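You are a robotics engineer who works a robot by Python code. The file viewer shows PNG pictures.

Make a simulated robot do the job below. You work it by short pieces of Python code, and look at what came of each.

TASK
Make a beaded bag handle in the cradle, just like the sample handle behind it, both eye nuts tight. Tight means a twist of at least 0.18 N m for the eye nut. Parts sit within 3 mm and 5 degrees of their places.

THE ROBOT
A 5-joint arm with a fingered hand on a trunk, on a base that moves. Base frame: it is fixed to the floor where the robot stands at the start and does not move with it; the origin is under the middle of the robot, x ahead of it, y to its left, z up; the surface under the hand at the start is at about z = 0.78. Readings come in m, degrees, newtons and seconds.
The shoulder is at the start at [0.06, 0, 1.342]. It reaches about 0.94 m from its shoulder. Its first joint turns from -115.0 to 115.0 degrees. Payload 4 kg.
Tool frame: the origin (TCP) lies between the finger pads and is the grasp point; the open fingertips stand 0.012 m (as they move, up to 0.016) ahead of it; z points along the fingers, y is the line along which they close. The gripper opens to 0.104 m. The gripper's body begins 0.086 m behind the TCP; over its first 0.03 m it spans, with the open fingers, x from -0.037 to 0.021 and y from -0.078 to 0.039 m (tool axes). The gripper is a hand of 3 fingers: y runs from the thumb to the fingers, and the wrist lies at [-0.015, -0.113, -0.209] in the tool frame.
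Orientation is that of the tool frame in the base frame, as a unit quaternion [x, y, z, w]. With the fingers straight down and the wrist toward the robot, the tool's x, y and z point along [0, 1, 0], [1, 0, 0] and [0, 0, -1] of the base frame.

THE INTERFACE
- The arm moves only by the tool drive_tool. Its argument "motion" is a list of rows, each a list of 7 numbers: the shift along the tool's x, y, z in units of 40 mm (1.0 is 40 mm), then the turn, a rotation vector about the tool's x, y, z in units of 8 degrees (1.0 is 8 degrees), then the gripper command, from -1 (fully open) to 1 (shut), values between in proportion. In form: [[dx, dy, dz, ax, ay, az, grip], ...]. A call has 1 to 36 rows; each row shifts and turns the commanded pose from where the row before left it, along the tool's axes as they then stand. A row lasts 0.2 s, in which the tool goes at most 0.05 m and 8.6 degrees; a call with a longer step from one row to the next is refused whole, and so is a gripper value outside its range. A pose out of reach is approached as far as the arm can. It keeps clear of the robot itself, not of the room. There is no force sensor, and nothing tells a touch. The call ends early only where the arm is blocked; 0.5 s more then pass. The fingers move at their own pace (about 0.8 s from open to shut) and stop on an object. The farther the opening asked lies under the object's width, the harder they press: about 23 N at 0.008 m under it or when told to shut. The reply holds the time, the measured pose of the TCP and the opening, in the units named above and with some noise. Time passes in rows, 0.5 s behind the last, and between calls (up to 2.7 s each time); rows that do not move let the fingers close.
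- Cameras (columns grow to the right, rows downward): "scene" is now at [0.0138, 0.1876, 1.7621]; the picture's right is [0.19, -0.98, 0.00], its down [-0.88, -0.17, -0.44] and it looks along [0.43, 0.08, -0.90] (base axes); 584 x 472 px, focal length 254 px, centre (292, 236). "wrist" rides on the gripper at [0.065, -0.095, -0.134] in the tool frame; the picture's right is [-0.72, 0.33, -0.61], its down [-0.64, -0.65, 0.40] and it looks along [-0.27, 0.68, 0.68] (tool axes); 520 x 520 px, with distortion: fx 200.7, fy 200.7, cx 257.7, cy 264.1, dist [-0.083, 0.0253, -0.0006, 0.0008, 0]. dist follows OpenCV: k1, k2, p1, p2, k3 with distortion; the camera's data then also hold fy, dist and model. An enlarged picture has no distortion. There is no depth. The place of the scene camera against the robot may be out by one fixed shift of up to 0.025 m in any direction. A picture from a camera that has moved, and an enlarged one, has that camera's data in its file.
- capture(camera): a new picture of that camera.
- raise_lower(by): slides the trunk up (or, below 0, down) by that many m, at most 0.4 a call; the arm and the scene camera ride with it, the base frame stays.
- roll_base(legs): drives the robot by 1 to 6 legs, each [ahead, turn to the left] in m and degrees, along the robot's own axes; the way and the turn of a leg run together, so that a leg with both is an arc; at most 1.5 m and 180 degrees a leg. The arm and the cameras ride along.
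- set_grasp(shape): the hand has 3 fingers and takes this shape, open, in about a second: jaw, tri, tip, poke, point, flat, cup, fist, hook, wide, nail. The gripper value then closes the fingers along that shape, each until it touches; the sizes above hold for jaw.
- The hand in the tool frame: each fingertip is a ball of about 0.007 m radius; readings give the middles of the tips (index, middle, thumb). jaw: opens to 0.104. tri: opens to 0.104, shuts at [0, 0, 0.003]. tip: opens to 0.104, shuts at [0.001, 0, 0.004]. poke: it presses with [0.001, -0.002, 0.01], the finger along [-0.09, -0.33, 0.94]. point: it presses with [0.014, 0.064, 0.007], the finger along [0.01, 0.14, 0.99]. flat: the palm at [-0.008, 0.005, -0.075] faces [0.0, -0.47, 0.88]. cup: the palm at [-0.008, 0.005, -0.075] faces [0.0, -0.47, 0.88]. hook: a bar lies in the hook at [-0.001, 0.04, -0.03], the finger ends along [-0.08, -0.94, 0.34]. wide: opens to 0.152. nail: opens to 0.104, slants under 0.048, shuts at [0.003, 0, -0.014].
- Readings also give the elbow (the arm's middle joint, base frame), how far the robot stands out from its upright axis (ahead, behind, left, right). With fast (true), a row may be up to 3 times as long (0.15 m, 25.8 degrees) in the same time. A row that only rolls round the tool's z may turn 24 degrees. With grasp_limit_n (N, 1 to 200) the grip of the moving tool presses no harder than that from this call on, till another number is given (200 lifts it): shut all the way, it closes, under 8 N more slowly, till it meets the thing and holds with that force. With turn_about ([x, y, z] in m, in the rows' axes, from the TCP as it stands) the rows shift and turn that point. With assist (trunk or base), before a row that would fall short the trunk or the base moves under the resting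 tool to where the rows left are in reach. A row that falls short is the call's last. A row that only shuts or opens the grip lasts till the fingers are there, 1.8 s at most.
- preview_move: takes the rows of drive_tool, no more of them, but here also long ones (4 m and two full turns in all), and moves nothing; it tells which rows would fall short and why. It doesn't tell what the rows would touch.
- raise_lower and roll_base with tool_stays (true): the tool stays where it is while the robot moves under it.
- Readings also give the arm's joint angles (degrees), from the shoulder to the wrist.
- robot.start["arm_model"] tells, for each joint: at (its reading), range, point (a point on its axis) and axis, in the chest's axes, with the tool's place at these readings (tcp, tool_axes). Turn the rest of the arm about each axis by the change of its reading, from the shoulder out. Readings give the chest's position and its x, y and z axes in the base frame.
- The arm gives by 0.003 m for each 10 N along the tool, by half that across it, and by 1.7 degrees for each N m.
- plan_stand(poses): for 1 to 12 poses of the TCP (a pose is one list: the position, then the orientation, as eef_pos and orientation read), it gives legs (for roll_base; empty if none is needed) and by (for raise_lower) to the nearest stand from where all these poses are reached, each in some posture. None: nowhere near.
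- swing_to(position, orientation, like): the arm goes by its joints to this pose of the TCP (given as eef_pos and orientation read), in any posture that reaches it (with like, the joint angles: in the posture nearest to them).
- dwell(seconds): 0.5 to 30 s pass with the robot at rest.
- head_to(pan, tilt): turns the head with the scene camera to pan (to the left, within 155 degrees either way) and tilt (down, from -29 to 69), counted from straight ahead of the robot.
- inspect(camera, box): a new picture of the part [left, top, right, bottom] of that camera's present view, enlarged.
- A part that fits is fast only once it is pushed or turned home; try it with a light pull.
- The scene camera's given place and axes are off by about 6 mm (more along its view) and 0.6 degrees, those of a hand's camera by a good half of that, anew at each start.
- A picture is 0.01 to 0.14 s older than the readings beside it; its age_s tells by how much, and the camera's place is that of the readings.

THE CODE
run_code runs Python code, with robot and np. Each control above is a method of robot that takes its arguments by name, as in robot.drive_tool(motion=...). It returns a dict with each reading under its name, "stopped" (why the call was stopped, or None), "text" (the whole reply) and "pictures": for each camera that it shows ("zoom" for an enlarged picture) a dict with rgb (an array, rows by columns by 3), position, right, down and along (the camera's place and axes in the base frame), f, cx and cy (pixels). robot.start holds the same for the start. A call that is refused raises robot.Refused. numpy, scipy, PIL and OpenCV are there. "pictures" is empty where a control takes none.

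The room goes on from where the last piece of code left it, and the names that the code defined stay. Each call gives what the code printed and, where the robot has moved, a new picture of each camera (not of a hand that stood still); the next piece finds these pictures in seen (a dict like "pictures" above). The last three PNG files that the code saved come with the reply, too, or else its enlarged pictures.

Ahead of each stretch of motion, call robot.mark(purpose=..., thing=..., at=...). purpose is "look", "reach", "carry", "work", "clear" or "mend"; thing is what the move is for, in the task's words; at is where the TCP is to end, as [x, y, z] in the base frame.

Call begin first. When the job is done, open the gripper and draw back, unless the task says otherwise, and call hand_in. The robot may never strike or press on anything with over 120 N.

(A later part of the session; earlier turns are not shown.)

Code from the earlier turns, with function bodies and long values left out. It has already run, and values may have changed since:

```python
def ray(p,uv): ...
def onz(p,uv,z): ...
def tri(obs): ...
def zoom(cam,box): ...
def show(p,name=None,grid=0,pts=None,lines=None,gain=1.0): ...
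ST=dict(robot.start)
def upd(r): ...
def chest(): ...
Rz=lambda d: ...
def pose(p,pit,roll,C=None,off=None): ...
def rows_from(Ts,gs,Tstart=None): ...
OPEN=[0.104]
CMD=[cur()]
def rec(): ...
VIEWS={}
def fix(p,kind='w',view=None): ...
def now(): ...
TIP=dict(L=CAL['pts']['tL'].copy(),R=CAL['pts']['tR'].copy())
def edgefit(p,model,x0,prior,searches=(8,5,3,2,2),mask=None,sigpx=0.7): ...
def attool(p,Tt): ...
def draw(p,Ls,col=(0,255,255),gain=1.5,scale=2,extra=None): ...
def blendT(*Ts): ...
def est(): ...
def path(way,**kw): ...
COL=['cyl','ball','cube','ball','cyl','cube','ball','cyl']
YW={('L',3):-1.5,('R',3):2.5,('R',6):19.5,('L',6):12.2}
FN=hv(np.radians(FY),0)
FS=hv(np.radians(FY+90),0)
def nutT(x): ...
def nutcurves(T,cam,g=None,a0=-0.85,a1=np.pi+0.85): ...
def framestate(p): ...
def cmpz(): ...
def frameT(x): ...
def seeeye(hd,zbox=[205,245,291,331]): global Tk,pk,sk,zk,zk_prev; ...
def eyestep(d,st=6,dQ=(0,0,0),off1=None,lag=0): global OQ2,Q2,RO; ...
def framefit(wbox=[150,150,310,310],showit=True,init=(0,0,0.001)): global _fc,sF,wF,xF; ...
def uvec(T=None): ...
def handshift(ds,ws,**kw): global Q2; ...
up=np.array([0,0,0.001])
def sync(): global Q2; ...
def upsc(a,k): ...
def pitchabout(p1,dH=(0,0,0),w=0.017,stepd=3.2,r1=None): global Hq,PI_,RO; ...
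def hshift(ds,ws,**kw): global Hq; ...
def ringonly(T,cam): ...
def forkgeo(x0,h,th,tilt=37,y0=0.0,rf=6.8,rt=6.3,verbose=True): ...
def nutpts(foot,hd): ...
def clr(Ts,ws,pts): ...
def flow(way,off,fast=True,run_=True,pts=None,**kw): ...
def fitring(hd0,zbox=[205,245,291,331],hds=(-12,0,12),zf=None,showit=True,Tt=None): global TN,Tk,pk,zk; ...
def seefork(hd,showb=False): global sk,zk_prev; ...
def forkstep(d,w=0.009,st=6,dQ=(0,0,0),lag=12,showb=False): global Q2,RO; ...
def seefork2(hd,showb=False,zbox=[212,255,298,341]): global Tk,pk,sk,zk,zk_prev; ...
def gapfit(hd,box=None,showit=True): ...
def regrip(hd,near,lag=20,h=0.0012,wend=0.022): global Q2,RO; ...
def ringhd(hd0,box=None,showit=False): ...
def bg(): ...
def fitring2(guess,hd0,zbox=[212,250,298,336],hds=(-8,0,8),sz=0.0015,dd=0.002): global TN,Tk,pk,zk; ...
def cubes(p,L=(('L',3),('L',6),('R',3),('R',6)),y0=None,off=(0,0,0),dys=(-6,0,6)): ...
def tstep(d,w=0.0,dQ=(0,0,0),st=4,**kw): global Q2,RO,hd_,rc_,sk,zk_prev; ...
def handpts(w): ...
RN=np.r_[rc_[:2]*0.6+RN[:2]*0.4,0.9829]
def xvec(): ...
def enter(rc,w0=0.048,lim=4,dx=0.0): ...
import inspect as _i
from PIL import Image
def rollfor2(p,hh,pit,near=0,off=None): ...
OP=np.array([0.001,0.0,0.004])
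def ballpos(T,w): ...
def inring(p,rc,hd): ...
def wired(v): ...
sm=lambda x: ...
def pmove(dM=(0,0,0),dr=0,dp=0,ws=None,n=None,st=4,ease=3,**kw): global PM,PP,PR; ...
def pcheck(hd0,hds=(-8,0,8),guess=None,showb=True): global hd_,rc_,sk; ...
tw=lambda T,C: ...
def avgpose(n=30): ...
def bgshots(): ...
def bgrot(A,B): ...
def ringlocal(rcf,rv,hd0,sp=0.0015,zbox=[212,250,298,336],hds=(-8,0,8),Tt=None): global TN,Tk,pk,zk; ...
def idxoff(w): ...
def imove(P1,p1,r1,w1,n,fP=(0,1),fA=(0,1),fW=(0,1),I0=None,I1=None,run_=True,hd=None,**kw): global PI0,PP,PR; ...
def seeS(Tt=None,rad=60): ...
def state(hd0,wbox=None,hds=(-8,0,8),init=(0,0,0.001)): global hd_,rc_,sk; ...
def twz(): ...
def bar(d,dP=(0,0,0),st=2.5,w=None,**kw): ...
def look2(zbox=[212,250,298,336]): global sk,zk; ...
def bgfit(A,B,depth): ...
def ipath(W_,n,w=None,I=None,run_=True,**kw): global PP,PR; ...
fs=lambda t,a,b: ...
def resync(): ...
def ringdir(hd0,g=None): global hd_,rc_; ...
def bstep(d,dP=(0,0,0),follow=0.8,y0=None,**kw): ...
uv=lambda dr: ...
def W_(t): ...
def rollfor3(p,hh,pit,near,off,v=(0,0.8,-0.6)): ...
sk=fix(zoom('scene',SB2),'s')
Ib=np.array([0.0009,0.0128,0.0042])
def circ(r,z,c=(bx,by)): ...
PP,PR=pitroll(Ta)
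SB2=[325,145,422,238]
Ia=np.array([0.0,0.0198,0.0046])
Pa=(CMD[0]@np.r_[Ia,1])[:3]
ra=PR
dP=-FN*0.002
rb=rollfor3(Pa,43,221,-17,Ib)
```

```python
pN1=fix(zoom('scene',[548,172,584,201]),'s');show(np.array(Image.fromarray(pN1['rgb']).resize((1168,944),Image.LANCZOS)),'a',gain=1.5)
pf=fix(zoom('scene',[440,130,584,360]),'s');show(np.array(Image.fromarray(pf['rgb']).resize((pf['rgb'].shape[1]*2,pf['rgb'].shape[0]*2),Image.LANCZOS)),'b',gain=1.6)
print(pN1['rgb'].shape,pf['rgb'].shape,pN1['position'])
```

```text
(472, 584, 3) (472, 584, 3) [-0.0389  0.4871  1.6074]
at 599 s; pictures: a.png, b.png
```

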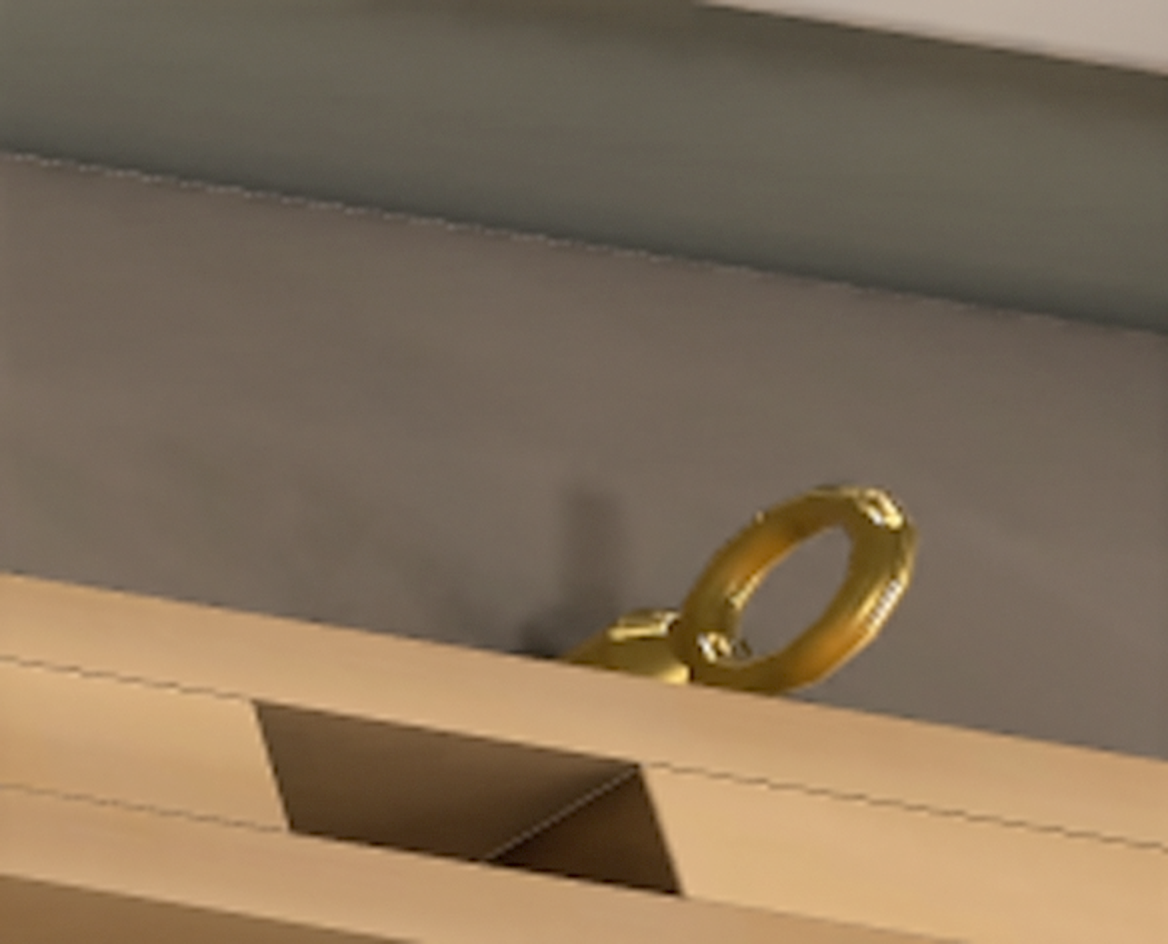

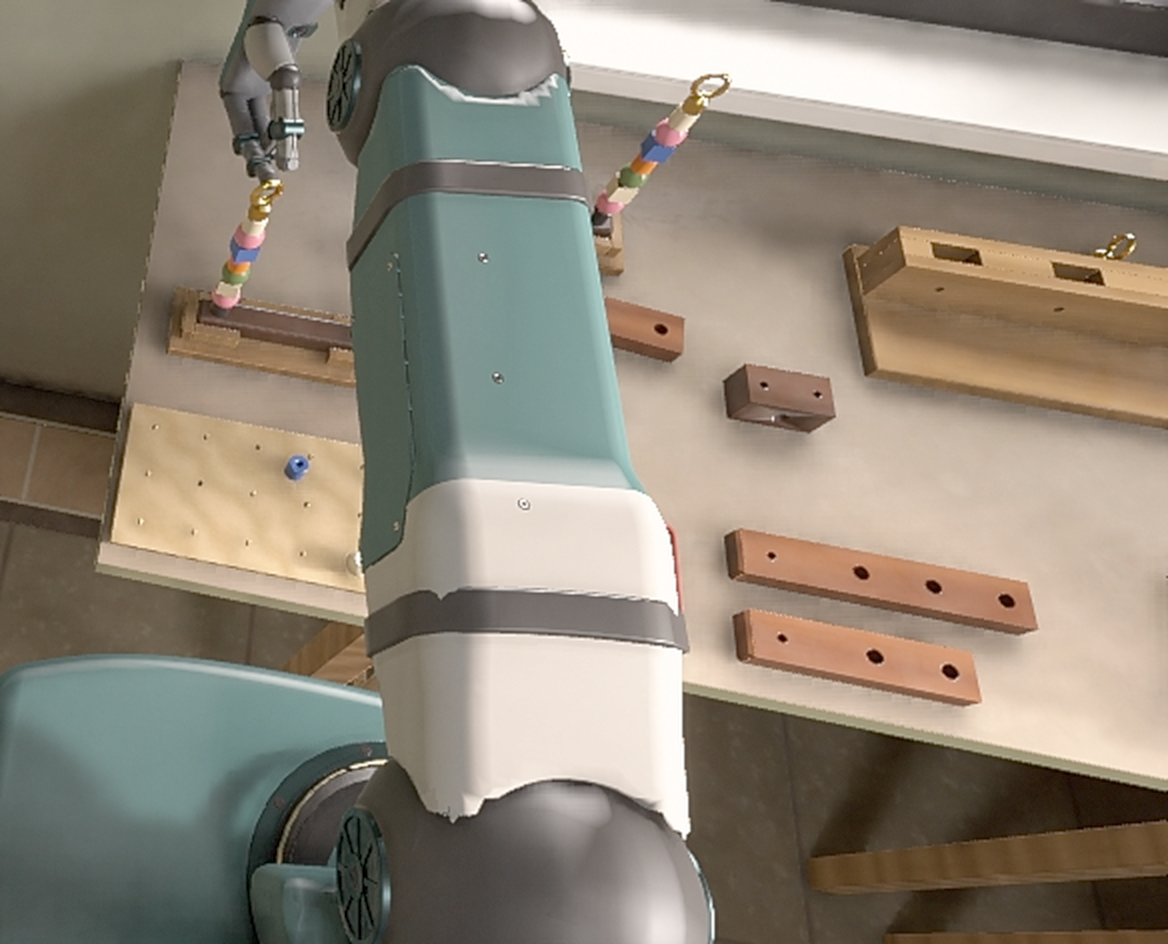

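```python
ns=lambda P:np.array([np.dot(P[:3],FN),np.dot(P[:3],FS),P[2]]).round(4)
ZT=0.782
c=onz(pN1,np.array([795,592])/2,ZT+0.0255);print(c,ns(c))
def polym(poly):
    from matplotlib.path import Path
    return lambda P:1.0-Path(poly).contains_points(P)
mk=lambda P:(P[:,1]<(572+(P[:,0]*2)*0.160)/2-3).astype(float)
best=[]
for y in np.radians([0,30,60,90,120,150]):
    x,q_=edgefit(pN1,lambda x:nutcurves(nutT(x),pN1['position']),np.r_[c[:2],ZT,0,0,y],lambda x:np.r_[(x[:2]-c[:2])/0.005,(x[2]-ZT)/0.001,x[3:5]/0.005,(x[5]-y)/0.6],searches=(14,9,5,3),mask=mk,sigpx=1.5);best.append((q_,x));print(round(q_,2),x[:3].round(4),np.degrees(x[5]).round(1))
x=max(best,key=lambda t:t[0])[1];N2=x.copy();show(draw(pN1,nutcurves(nutT(x),pN1['position']),scale=2),'a')
for nm,u,z in(('plate front-left low',(872,374),0.782),('rail top front-left',(903,265),0.84),('rail top back-left',(900,228),0.84),('rail top back right',(1168,270),0.84),('table back edge',(900,172),0.782),('stool foot',(820,878),0.0)):
    print(nm,ns(onz(pf,np.array(u)/2,z)))
```

```text
[ 0.9557 -0.2234  0.8075] [ 0.8725 -0.4495  0.8075]
0.44 [ 0.9554 -0.2235  0.7819] 5.6
0.21 [ 0.9554 -0.2234  0.782 ] 28.4
0.25 [ 0.9555 -0.2235  0.7821] 69.0
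0.23 [ 0.9546 -0.2228  0.7819] 89.1
0.24 [ 0.9554 -0.2234  0.782 ] 122.8
0.27 [ 0.9549 -0.223   0.7819] 155.8
plate front-left low [ 0.7011 -0.2222  0.782 ]
rail top front-left [ 0.7801 -0.2179  0.84  ]
rail top back-left [ 0.8223 -0.2224  0.84  ]
rail top back right [ 0.8225 -0.4466  0.84  ]
table back edge [ 0.9514 -0.2878  0.782 ]
stool foot [ 0.4092 -0.6823  0.    ]
at 599 s; pictures: a.png
```

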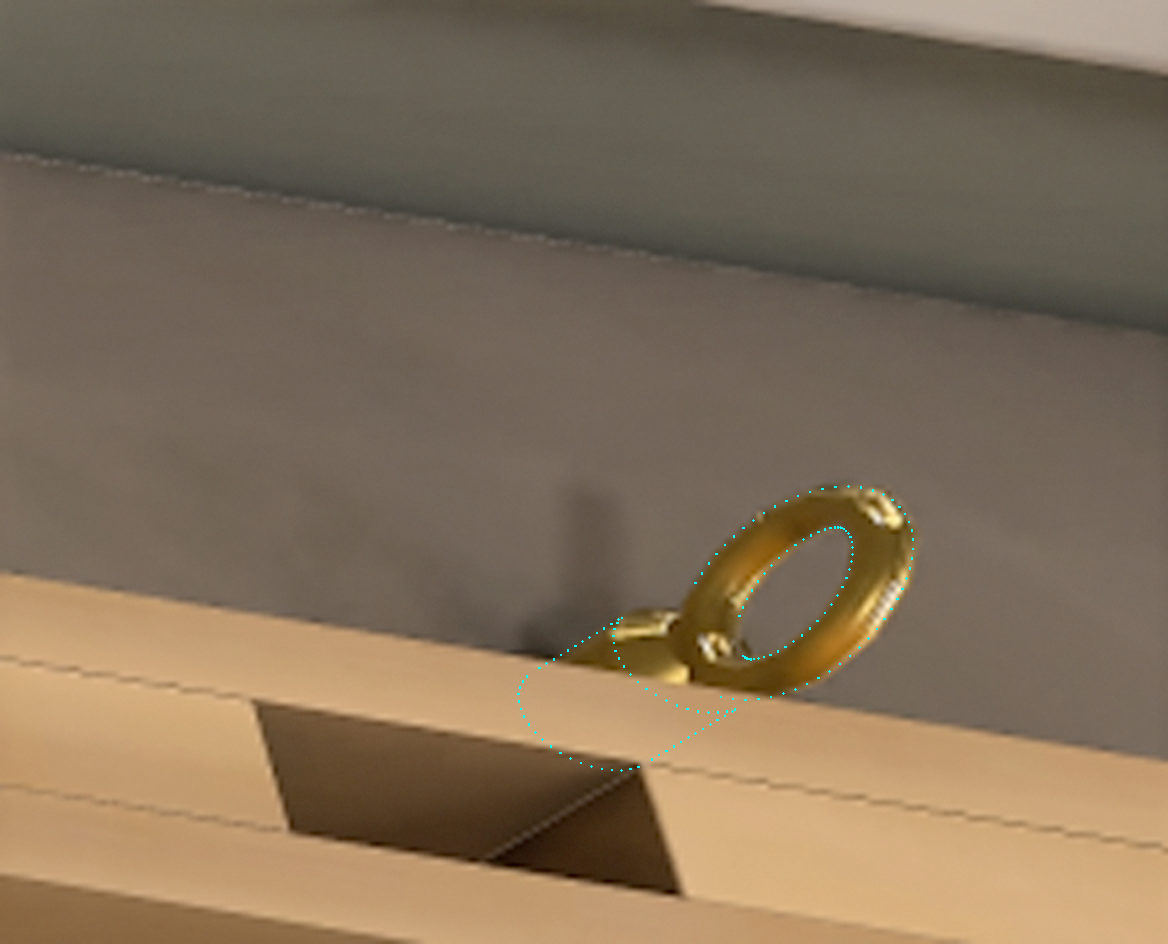

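```python
Tn=CMD[0].copy();Pa=Tn[:3,3].copy();nr=Rz(43)@np.array([1.,0,0]);Cc=chest()
Ptr=Cc[:3,3]+Cc[:3,0]*0.50;Ptr[2]=1.09
way=[(*(Pa+nr*0.006+up*3),218,PR,0.011),(*(Pa+nr*0.010+up*25),208,PR,0.012),(*(Pa+up*75),192,0,0.016),(*Ptr,163,45,0.022)]
Ts,gs,Y=path(way,start=np.r_[Pa,PP,PR,0.011],v=0.03,w=7,blend=0.025,acc=0.006)
NP=np.vstack([np.array([(nutT(np.r_[RN-up*23.5,0,0,np.radians(133)])@[0.0106*np.cos(a),0,0.0255+0.0106*np.sin(a),1])[:3] for a in np.linspace(0,6.28,24)])])
print(len(Ts),(clr(Ts,Y[:,5],NP)*1e3).round(0))
rows=rows_from(Ts,gs,Tn);print(np.abs(rows).max(0).round(2),robot.preview_move(motion=rows)['text'][:60])
robot.mark(purpose='clear',thing='left eye nut',at=Ptr.round(3).tolist())
r=upd(robot.drive_tool(motion=rows));CMD[0]=Ts[-1];OPEN[0]=0.022;PP,PR=163,45;rec();print(r['t'],r['eef_pos'],r['joint angles'])
sk=fix(zoom('scene',SB2),'s');framestate(sk);show(draw(sk,[],scale=1.8,gain=1.4),'b')
pf=fix(zoom('scene',[380,200,584,400]),'s');show(np.array(Image.fromarray(pf['rgb']).resize((pf['rgb'].shape[1]*2,pf['rgb'].shape[0]*2),Image.LANCZOS)),'a',gain=2)
```

```text
18 [  1.   2.   5.  12.  22.  34.  47.  57.  60.  64.  70.  77.  86.  94. 101. 106. 110. 111.]
[0.28 0.36 0.14 0.6  0.69 0.65 0.79] every row is in reach
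fingertips at the last pose, as now be
602.6 [0.4808, 0.4291, 1.0906] [4.7, 9.0, 0.0, 122.4, 0.0, 31.6, 44.8]
frame (right, down mm) L1: [1.3 0.1] L5: [1.1 0.6] R1: [1.3 0.6] R5: [ 0.8 -0.2]
at 603 s; pictures: scene, wrist, b.png, a.png
```

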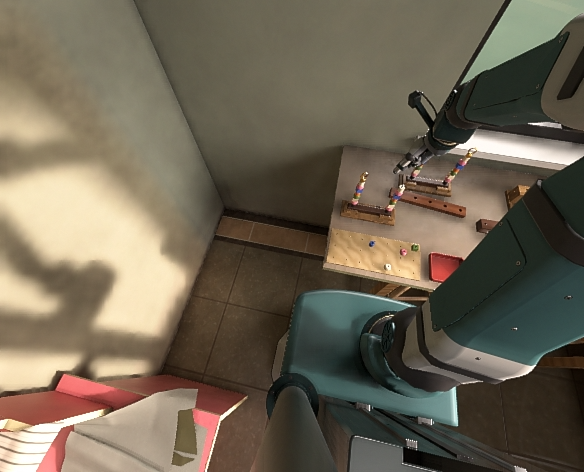

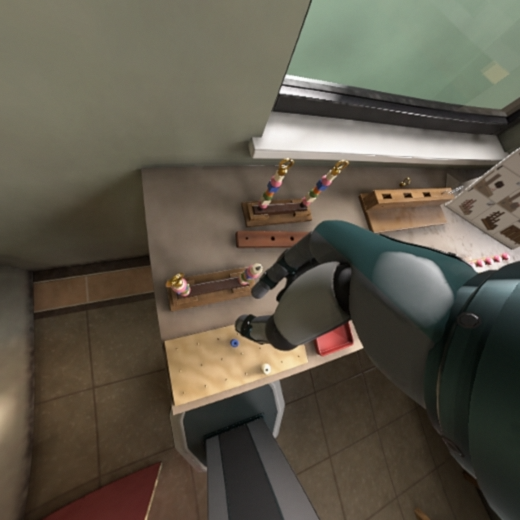

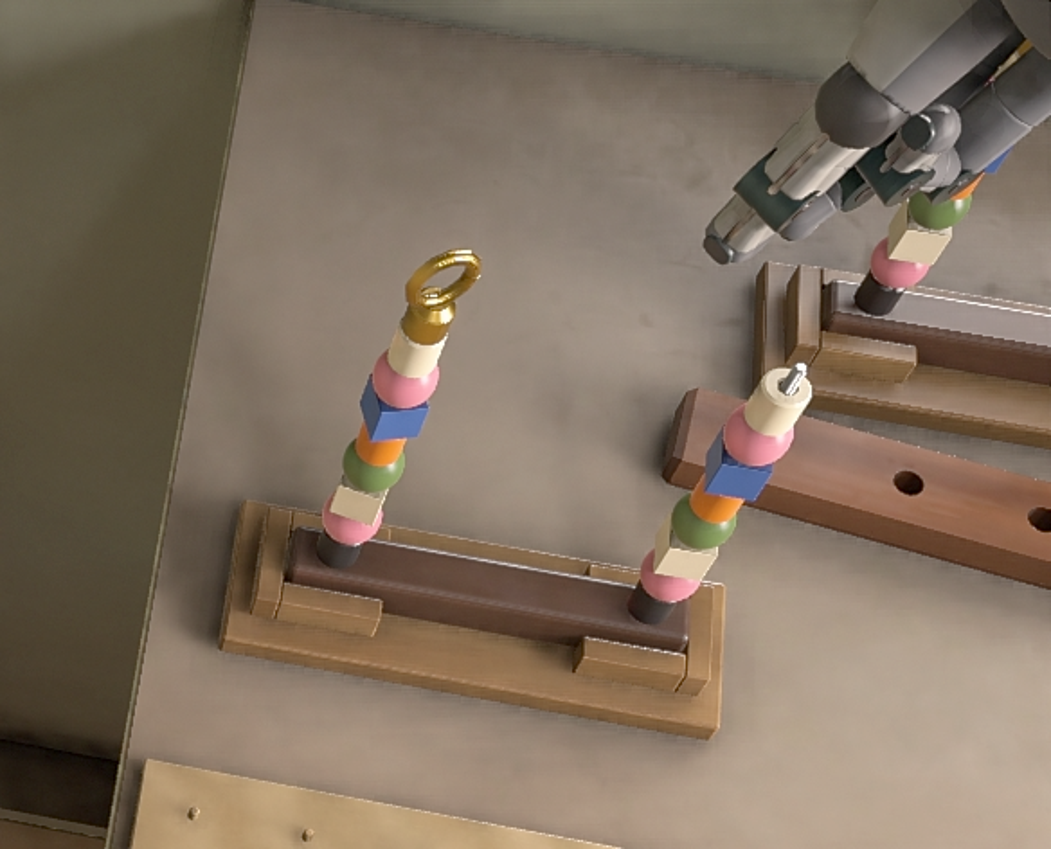

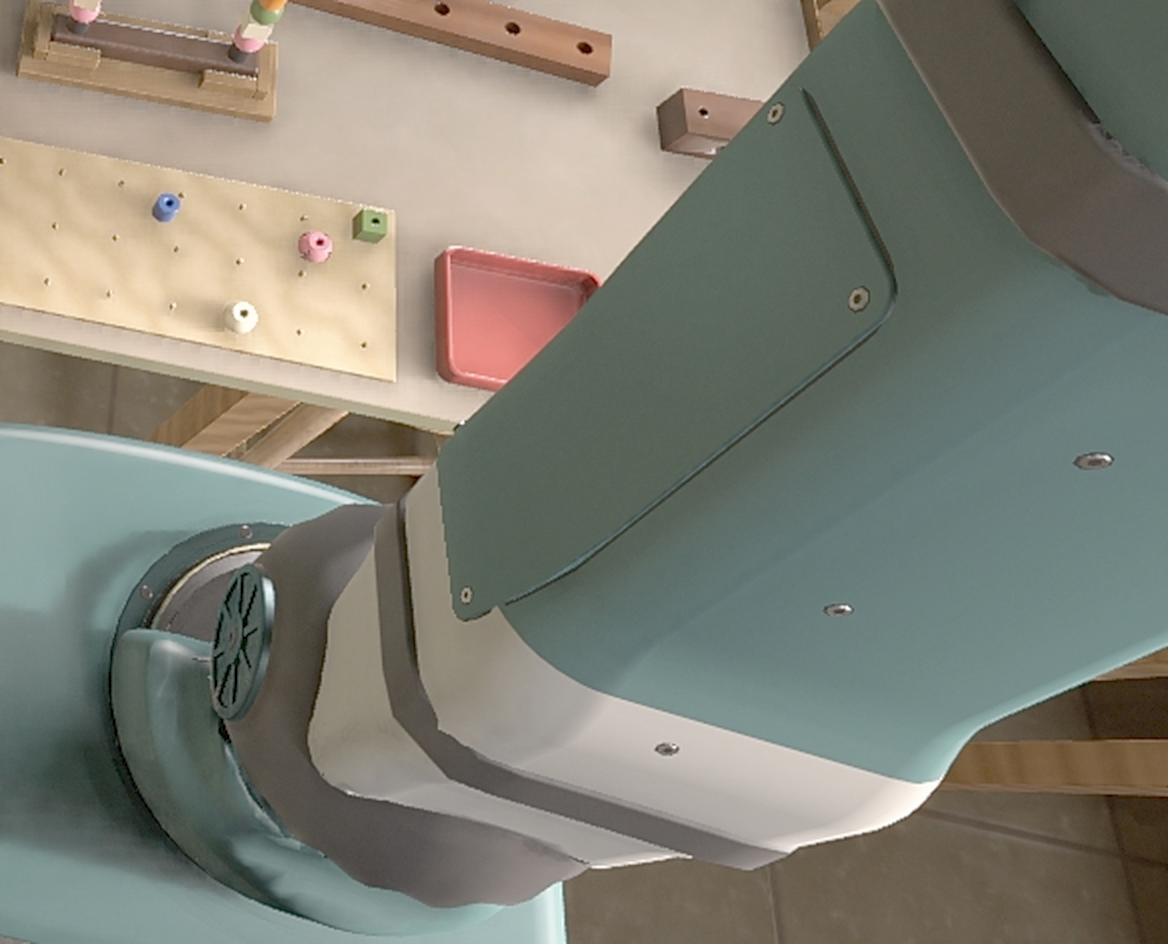

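```python
Tk=blendT(now(),est());pW1=attool(zoom('wrist',[350,140,460,250]),Tk);show(np.array(Image.fromarray(pW1['rgb']).resize((1040,1040),Image.LANCZOS)),'a',gain=1.3,grid=100)
pW2=attool(zoom('wrist',[230,100,330,200]),Tk);show(np.array(Image.fromarray(pW2['rgb']).resize((1040,1040),Image.LANCZOS)),'b',gain=1.3,grid=100)
pS2=fix(zoom('scene',[405,120,465,170]),'s');show(np.array(Image.fromarray(pS2['rgb']).resize((pS2['rgb'].shape[1]*2,pS2['rgb'].shape[0]*2),Image.LANCZOS)),'c',gain=1.3,grid=100)
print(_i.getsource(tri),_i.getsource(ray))
```

```text
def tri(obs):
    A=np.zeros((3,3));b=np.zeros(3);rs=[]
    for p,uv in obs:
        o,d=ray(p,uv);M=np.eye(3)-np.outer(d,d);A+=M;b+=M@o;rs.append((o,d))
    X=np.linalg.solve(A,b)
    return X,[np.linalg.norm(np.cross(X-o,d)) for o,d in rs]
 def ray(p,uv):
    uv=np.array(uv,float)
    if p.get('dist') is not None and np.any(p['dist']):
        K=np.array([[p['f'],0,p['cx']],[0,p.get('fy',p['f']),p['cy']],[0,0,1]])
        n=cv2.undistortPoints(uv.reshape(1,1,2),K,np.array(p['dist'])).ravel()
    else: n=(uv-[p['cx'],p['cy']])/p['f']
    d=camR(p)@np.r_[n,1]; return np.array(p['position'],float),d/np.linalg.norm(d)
at 603 s; pictures: a.png, b.png, c.png
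```

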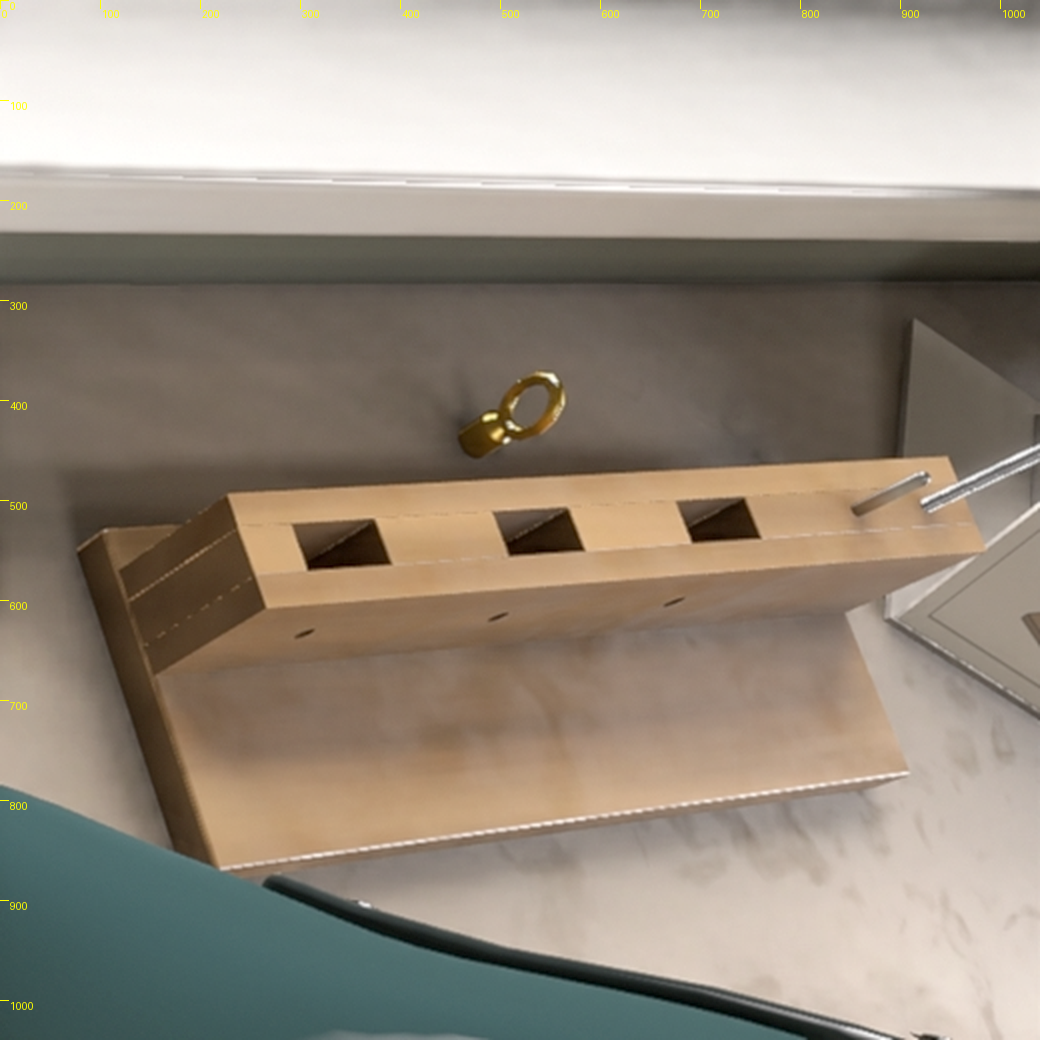

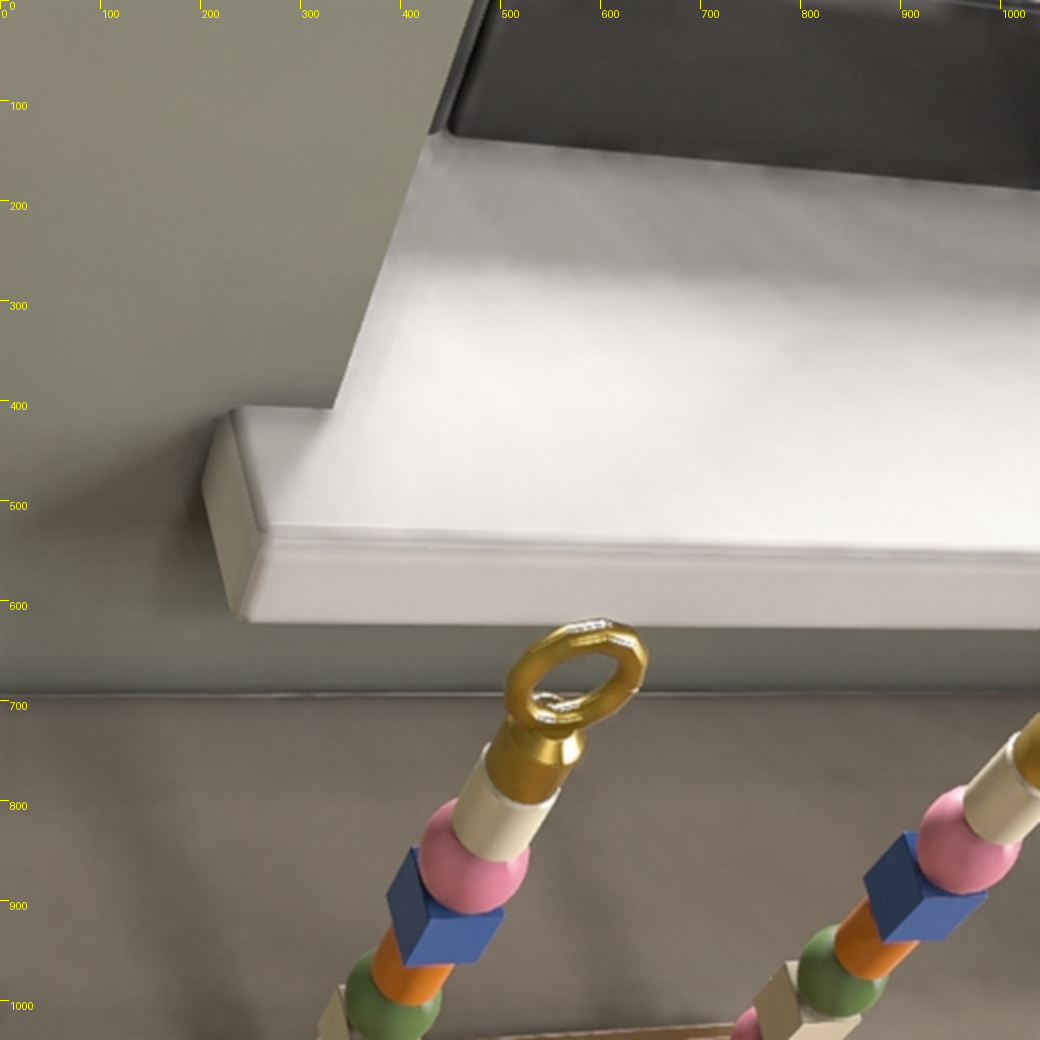

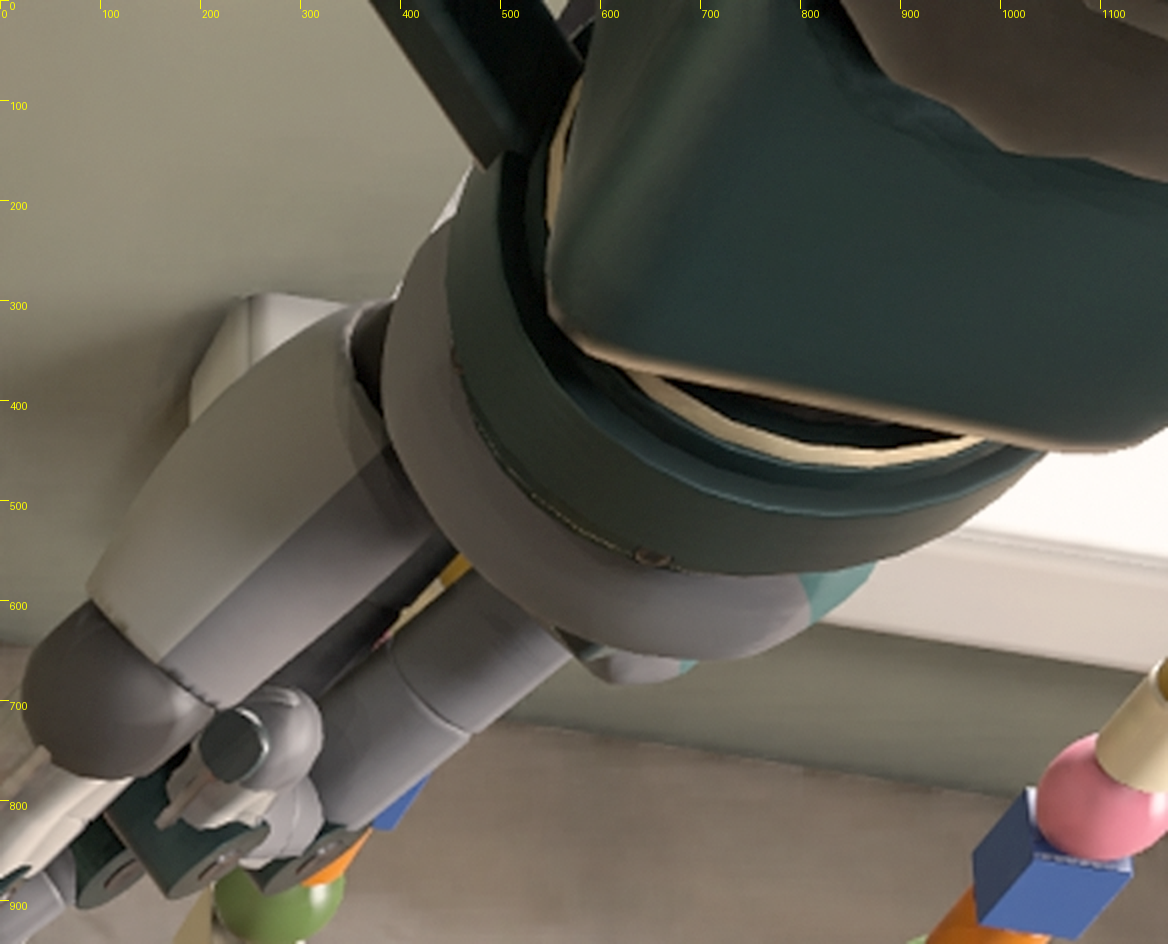

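```python
h=lambda u:np.array(u)/2
for nm,a,b in(('slot BL',(255,703),(494,513)),('slot BR',(642,765),(569,508)),('slot FL',(290,832),(509,555)),('slot FR',(682,897),(585,550)),('ring',(795,592),(532,406))):
    X,e=tri([(pN1,h(a)),(pW1,h(b))]);print(nm,ns(X),np.round(e,4))
X,e=tri([(pS2,h((250,297))),(pW2,h((238,407)))]);print('sill back top',ns(X),np.round(e,4));zs=X[2]
print('sill front top',ns(onz(pW2,h((265,535)),zs)),ns(onz(pW1,h((500,184)),zs)))
print('table back',ns(onz(pW1,h((500,282)),ZT)),ns(onz(pW2,h((300,695)),ZT)))
for z in(0.84,0.85,0.86):
    print(z,[ns(onz(pW1,h(u),z))[:2].tolist() for u in((228,493),(947,457),(266,608),(985,548),(858,512),(925,505))])
print('plate',[ns(onz(pW1,h(u),0.797))[:2].tolist() for u in((105,530),(220,868),(908,772))],'nut foot',ns(onz(pW1,h((474,445)),ZT)))
show(np.array(Image.fromarray(zoom('wrist',[420,130,520,290])['rgb']).resize((1000,1000),Image.LANCZOS)),'a',gain=1.2)
```

```text
slot BL [ 0.8056 -0.3414  0.8438] [0.0015 0.0015]
slot BR [ 0.806  -0.3827  0.8432] [0.0016 0.0016]
slot FL [ 0.7887 -0.3422  0.8429] [0.0014 0.0014]
slot FR [ 0.7884 -0.3833  0.8426] [0.0015 0.0015]
ring [ 0.8752 -0.4531  0.8031] [0.0013 0.0013]
sill back top [0.9618 0.1602 0.8761] [0. 0.]
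sill front top [0.9248 0.1616 0.8761] [ 0.9177 -0.3529  0.8761]
table back [ 0.9498 -0.4978  0.782 ] [0.9537 0.1191 0.782 ]
0.84 [[0.8213, -0.2197], [0.8174, -0.6215], [0.7764, -0.2184], [0.7746, -0.6205], [0.7954, -0.55], [0.7962, -0.5938]]
0.85 [[0.8155, -0.2063], [0.8118, -0.5986], [0.7717, -0.2051], [0.77, -0.5976], [0.7902, -0.5289], [0.791, -0.5716]]
0.86 [[0.8097, -0.193], [0.8061, -0.5758], [0.767, -0.1918], [0.7653, -0.5748], [0.7851, -0.5077], [0.7859, -0.5494]]
plate [[0.8339, -0.2105], [0.6971, -0.2105], [0.6944, -0.6021]] nut foot [ 0.8702 -0.4433  0.782 ]
at 603 s; pictures: a.png
```

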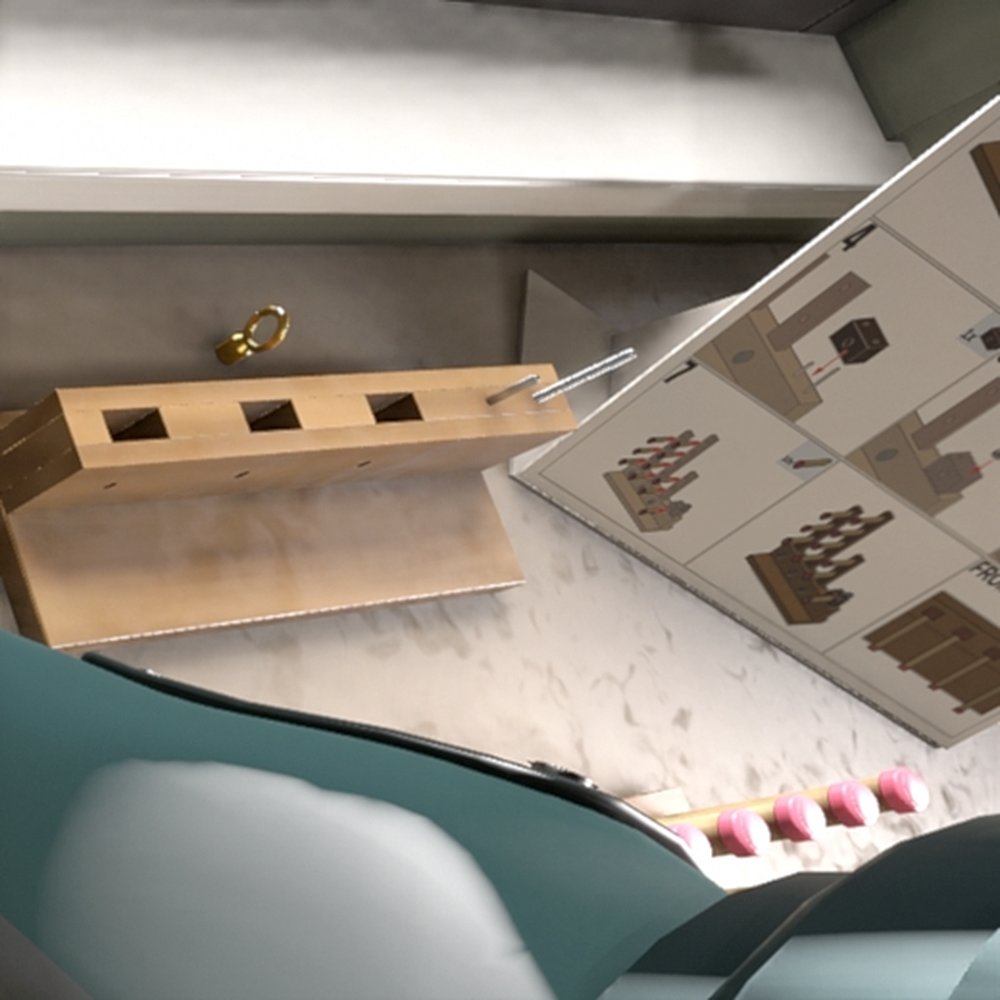

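```python
print([(k,v.get('stand')) for k,v in VIEWS.items()][:60])
p0s=fix(robot.start['pictures']['scene'],'s');C2=FN*0.15+FS*-0.2
def circ2(r,z,c): a=np.radians(np.arange(0,360,2));return np.c_[c[0]+r*np.cos(a),c[1]+r*np.sin(a),np.full(len(a),z)]
show(draw(p0s,[circ2(0.33,0.0,C2)],extra=[circ2(0.33,0.25,C2)],scale=2.2,gain=1.8),'a')
```

```text
[('W0', 0), ('W1', 0), ('S0', 0), ('W2', 0), ('W3', 0), ('W4', 1), ('S4', 1), ('W5', 1), ('W6', 1), ('W7', 1), ('S7', 1)]
at 603 s; pictures: a.png
```

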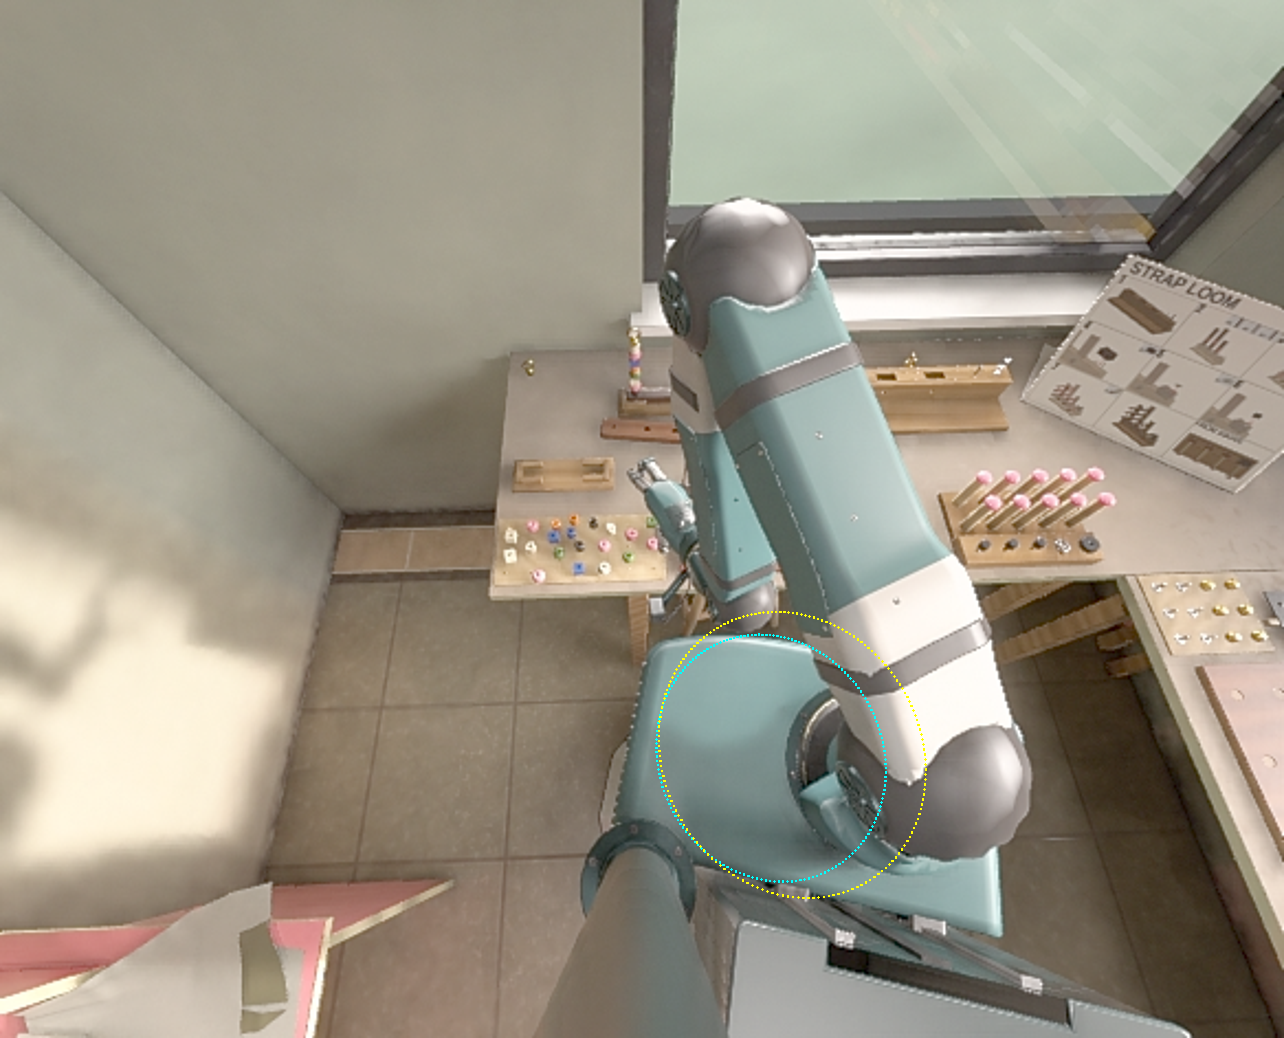

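```python
def simlegs(legs,st=None):
    x,y,h_=ST['robot x, y, heading'] if st is None else st;out=[]
    for d,t in legs:
        for k in range(40):
            h_+=t/80;x+=d/40*np.cos(np.radians(h_));y+=d/40*np.sin(np.radians(h_));h_+=t/80;out.append((x,y,h_))
    return np.array(out)
legs=[[-0.065,-25],[0,-66],[0.34,0]];O=simlegs(legs)
print(ns(np.r_[O[-1,:2],0]),O[-1,2],'foot',np.hypot(O[:,0]-0.358,O[:,1]-0.267).min(),'desk',np.hypot(O[:,0]+0.25,O[:,1]-0.61).min(),ST['stands out'])
robot.mark(purpose='reach',thing='second eye nut',at=[0.955,-0.224,0.81])
r=upd(robot.roll_base(legs=legs));print(r['t'],r['stopped'],r['robot x, y, heading']);CMD[0]=now();rec()
ps=fix(robot.capture(camera='scene')['pictures']['scene'],'s')
show(draw(ps,[circ2(0.33,0.0,C2)],extra=[circ2(0.33,0.25,C2)],scale=2.2,gain=1.8),'a')
```

```text
[ 0.0085 -0.0284  0.    ] -76.70000000000013 foot 0.36040423062003457 desk 0.35741502109899415 [0.55, 0.286, 0.326, 0.326]
609.3 None [0.0124, -0.0254, -76.5]
at 609 s; pictures: scene, wrist, a.png
```

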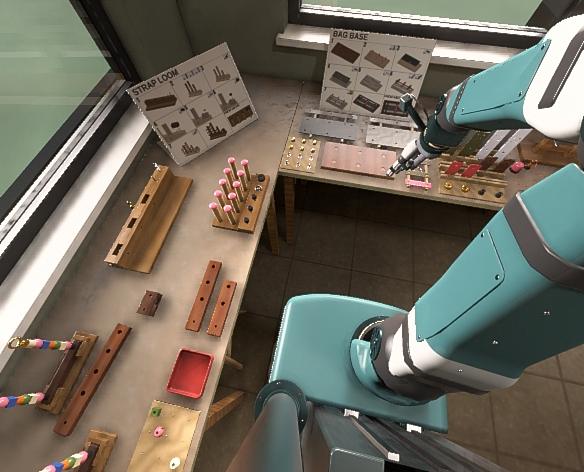

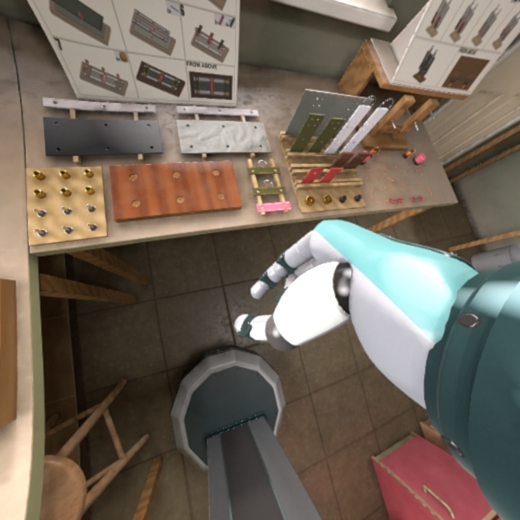

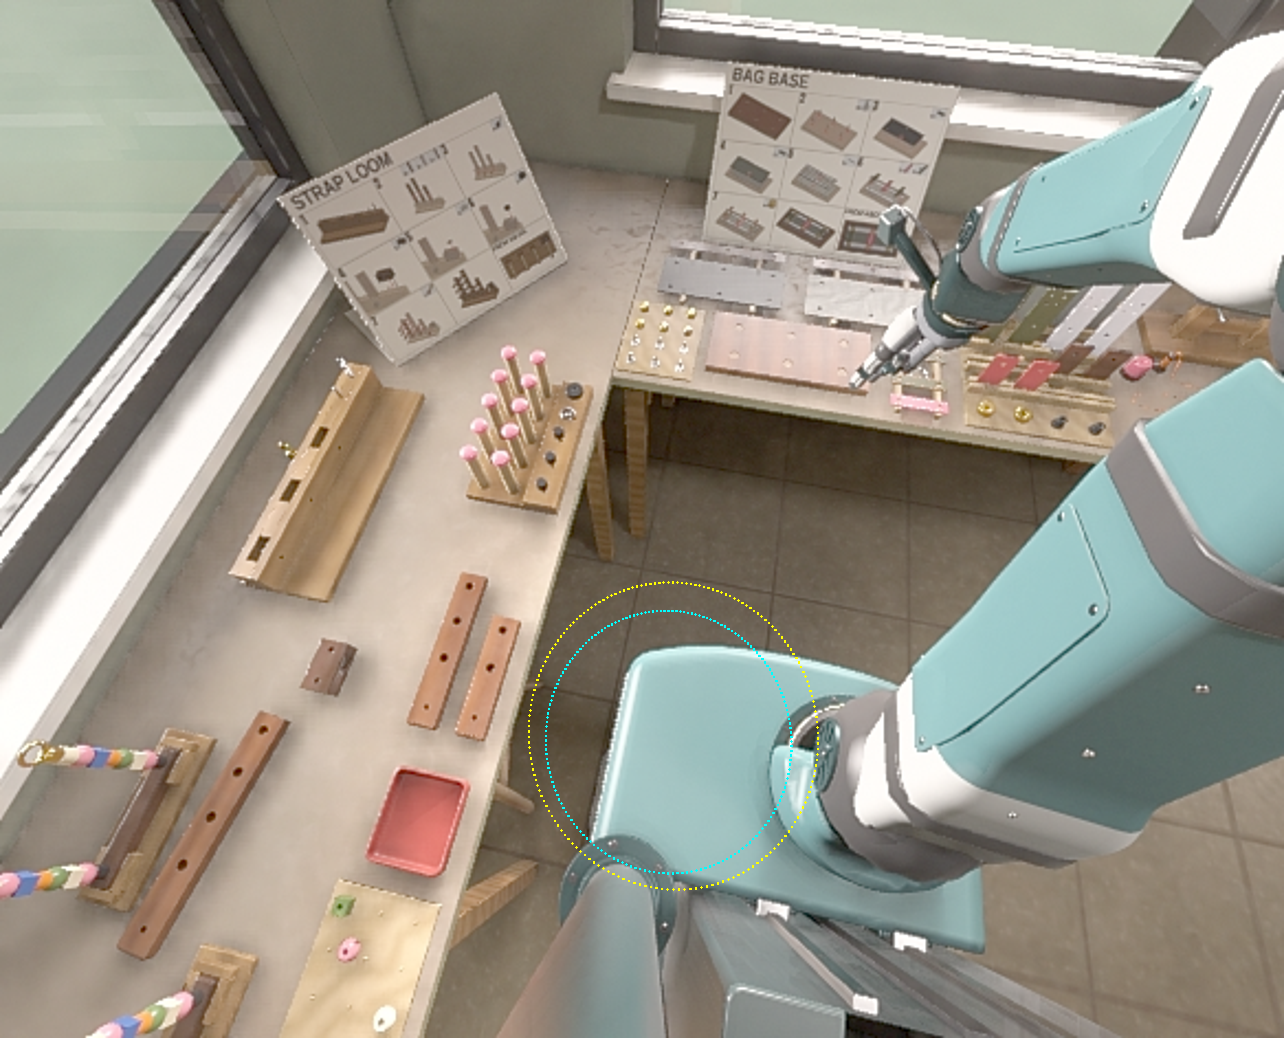

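```python
pw=attool(robot.capture(camera='wrist')['pictures']['wrist'],now())
feet=[onz(pw,u,0.0) for u in((125,381),(147,436),(158,458))];print([ns(f) for f in feet],[ns(onz(ps,np.array(u)/2.2,0.0)) for u in((541,686),(530,808),(535,868),(606,557),(637,535))])
pN2=fix(zoom('scene',[115,190,147,216]),'s');show(np.array(Image.fromarray(pN2['rgb']).resize((1168,944),Image.LANCZOS)),'a',gain=1.3)
def standC(n_,s_,h_,z=1.11):
    C=np.eye(4);C[:3,:3]=Rz(h_);C[:3,3]=FN*n_+FS*s_+[0,0,z];return C
RR=TIP['R']+[0,0,0.015];NR=np.r_[N2[:2],ZT+0.0255]
for n_,s_,h_ in((0.15,-0.2,15),(0.14,-0.2,15),(0.16,-0.2,20),(0.17,-0.18,20)):
    C=standC(n_,s_,h_);print(n_,s_,h_,'feet',[round(float(np.linalg.norm((C[:3,3]-f)[:2])),3) for f in feet])
    for p_ in(160,165,170): T,q,ok=pose(NR,p_,80,C=C,off=OP);print('  nut',p_,q.round(0),ok,'closing',np.degrees(np.arctan2(T[1,1],T[0,1])).round(0))
    print('  rod',[pose(RR,180,r_,C=C,off=OP)[1].round(0).tolist() for r_ in(-170,-20,90,170)])
```

```text
[array([ 0.511 , -0.2669,  0.    ]), array([0.4502, 0.0302, 0.    ]), array([0.4164, 0.1498, 0.    ])] [array([ 0.5197, -0.2445,  0.    ]), array([0.4652, 0.0529, 0.    ]), array([0.4167, 0.1766, 0.    ]), array([ 0.4277, -0.6574,  0.    ]), array([ 0.3485, -0.749 ,  0.    ])]
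0.15 -0.2 15 feet [0.367, 0.378, 0.44]
  nut 160 [25. 64. 66. 30. 80.] True closing -77.0
  nut 165 [25. 66. 59. 39. 80.] True closing -80.0
  nut 170 [25. 70. 50. 49. 80.] True closing -83.0
  rod [[-48.0, 39.0, 79.0, 63.0, -170.0], [-46.0, 54.0, 51.0, 75.0, -20.0], [-42.0, 42.0, 73.0, 65.0, 90.0], [-47.0, 38.0, 80.0, 62.0, 170.0]]
0.14 -0.2 15 feet [0.377, 0.386, 0.446]
  nut 160 [25. 65. 63. 32. 80.] True closing -76.0
  nut 165 [25. 68. 55. 41. 80.] True closing -79.0
  nut 170 [25. 73. 45. 52. 80.] True closing -82.0
  rod [[-47.0, 40.0, 77.0, 64.0, -170.0], [-45.0, 56.0, 48.0, 77.0, -20.0], [-42.0, 43.0, 71.0, 66.0, 90.0], [-46.0, 39.0, 78.0, 63.0, 170.0]]
0.16 -0.2 20 feet [0.357, 0.37, 0.434]
  nut 160 [31. 62. 69. 29. 80.] True closing -77.0
  nut 165 [31. 65. 62. 38. 80.] True closing -80.0
  nut 170 [31. 69. 54. 48. 80.] True closing -84.0
  rod [[-43.0, 37.0, 82.0, 61.0, -170.0], [-41.0, 51.0, 56.0, 73.0, -20.0], [-38.0, 40.0, 77.0, 64.0, 90.0], [-42.0, 36.0, 83.0, 61.0, 170.0]]
0.17 -0.18 20 feet [0.352, 0.35, 0.412]
  nut 160 [32. 62. 69. 28. 80.] True closing -79.0
  nut 165 [32. 65. 63. 38. 80.] True closing -82.0
  nut 170 [32. 68. 55. 47. 80.] True closing -85.0
  rod [[-43.0, 33.0, 88.0, 59.0, -170.0], [-40.0, 47.0, 64.0, 69.0, -20.0], [-37.0, 36.0, 83.0, 61.0, 90.0], [-42.0, 33.0, 89.0, 59.0, 170.0]]
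at 609 s; pictures: a.png
```

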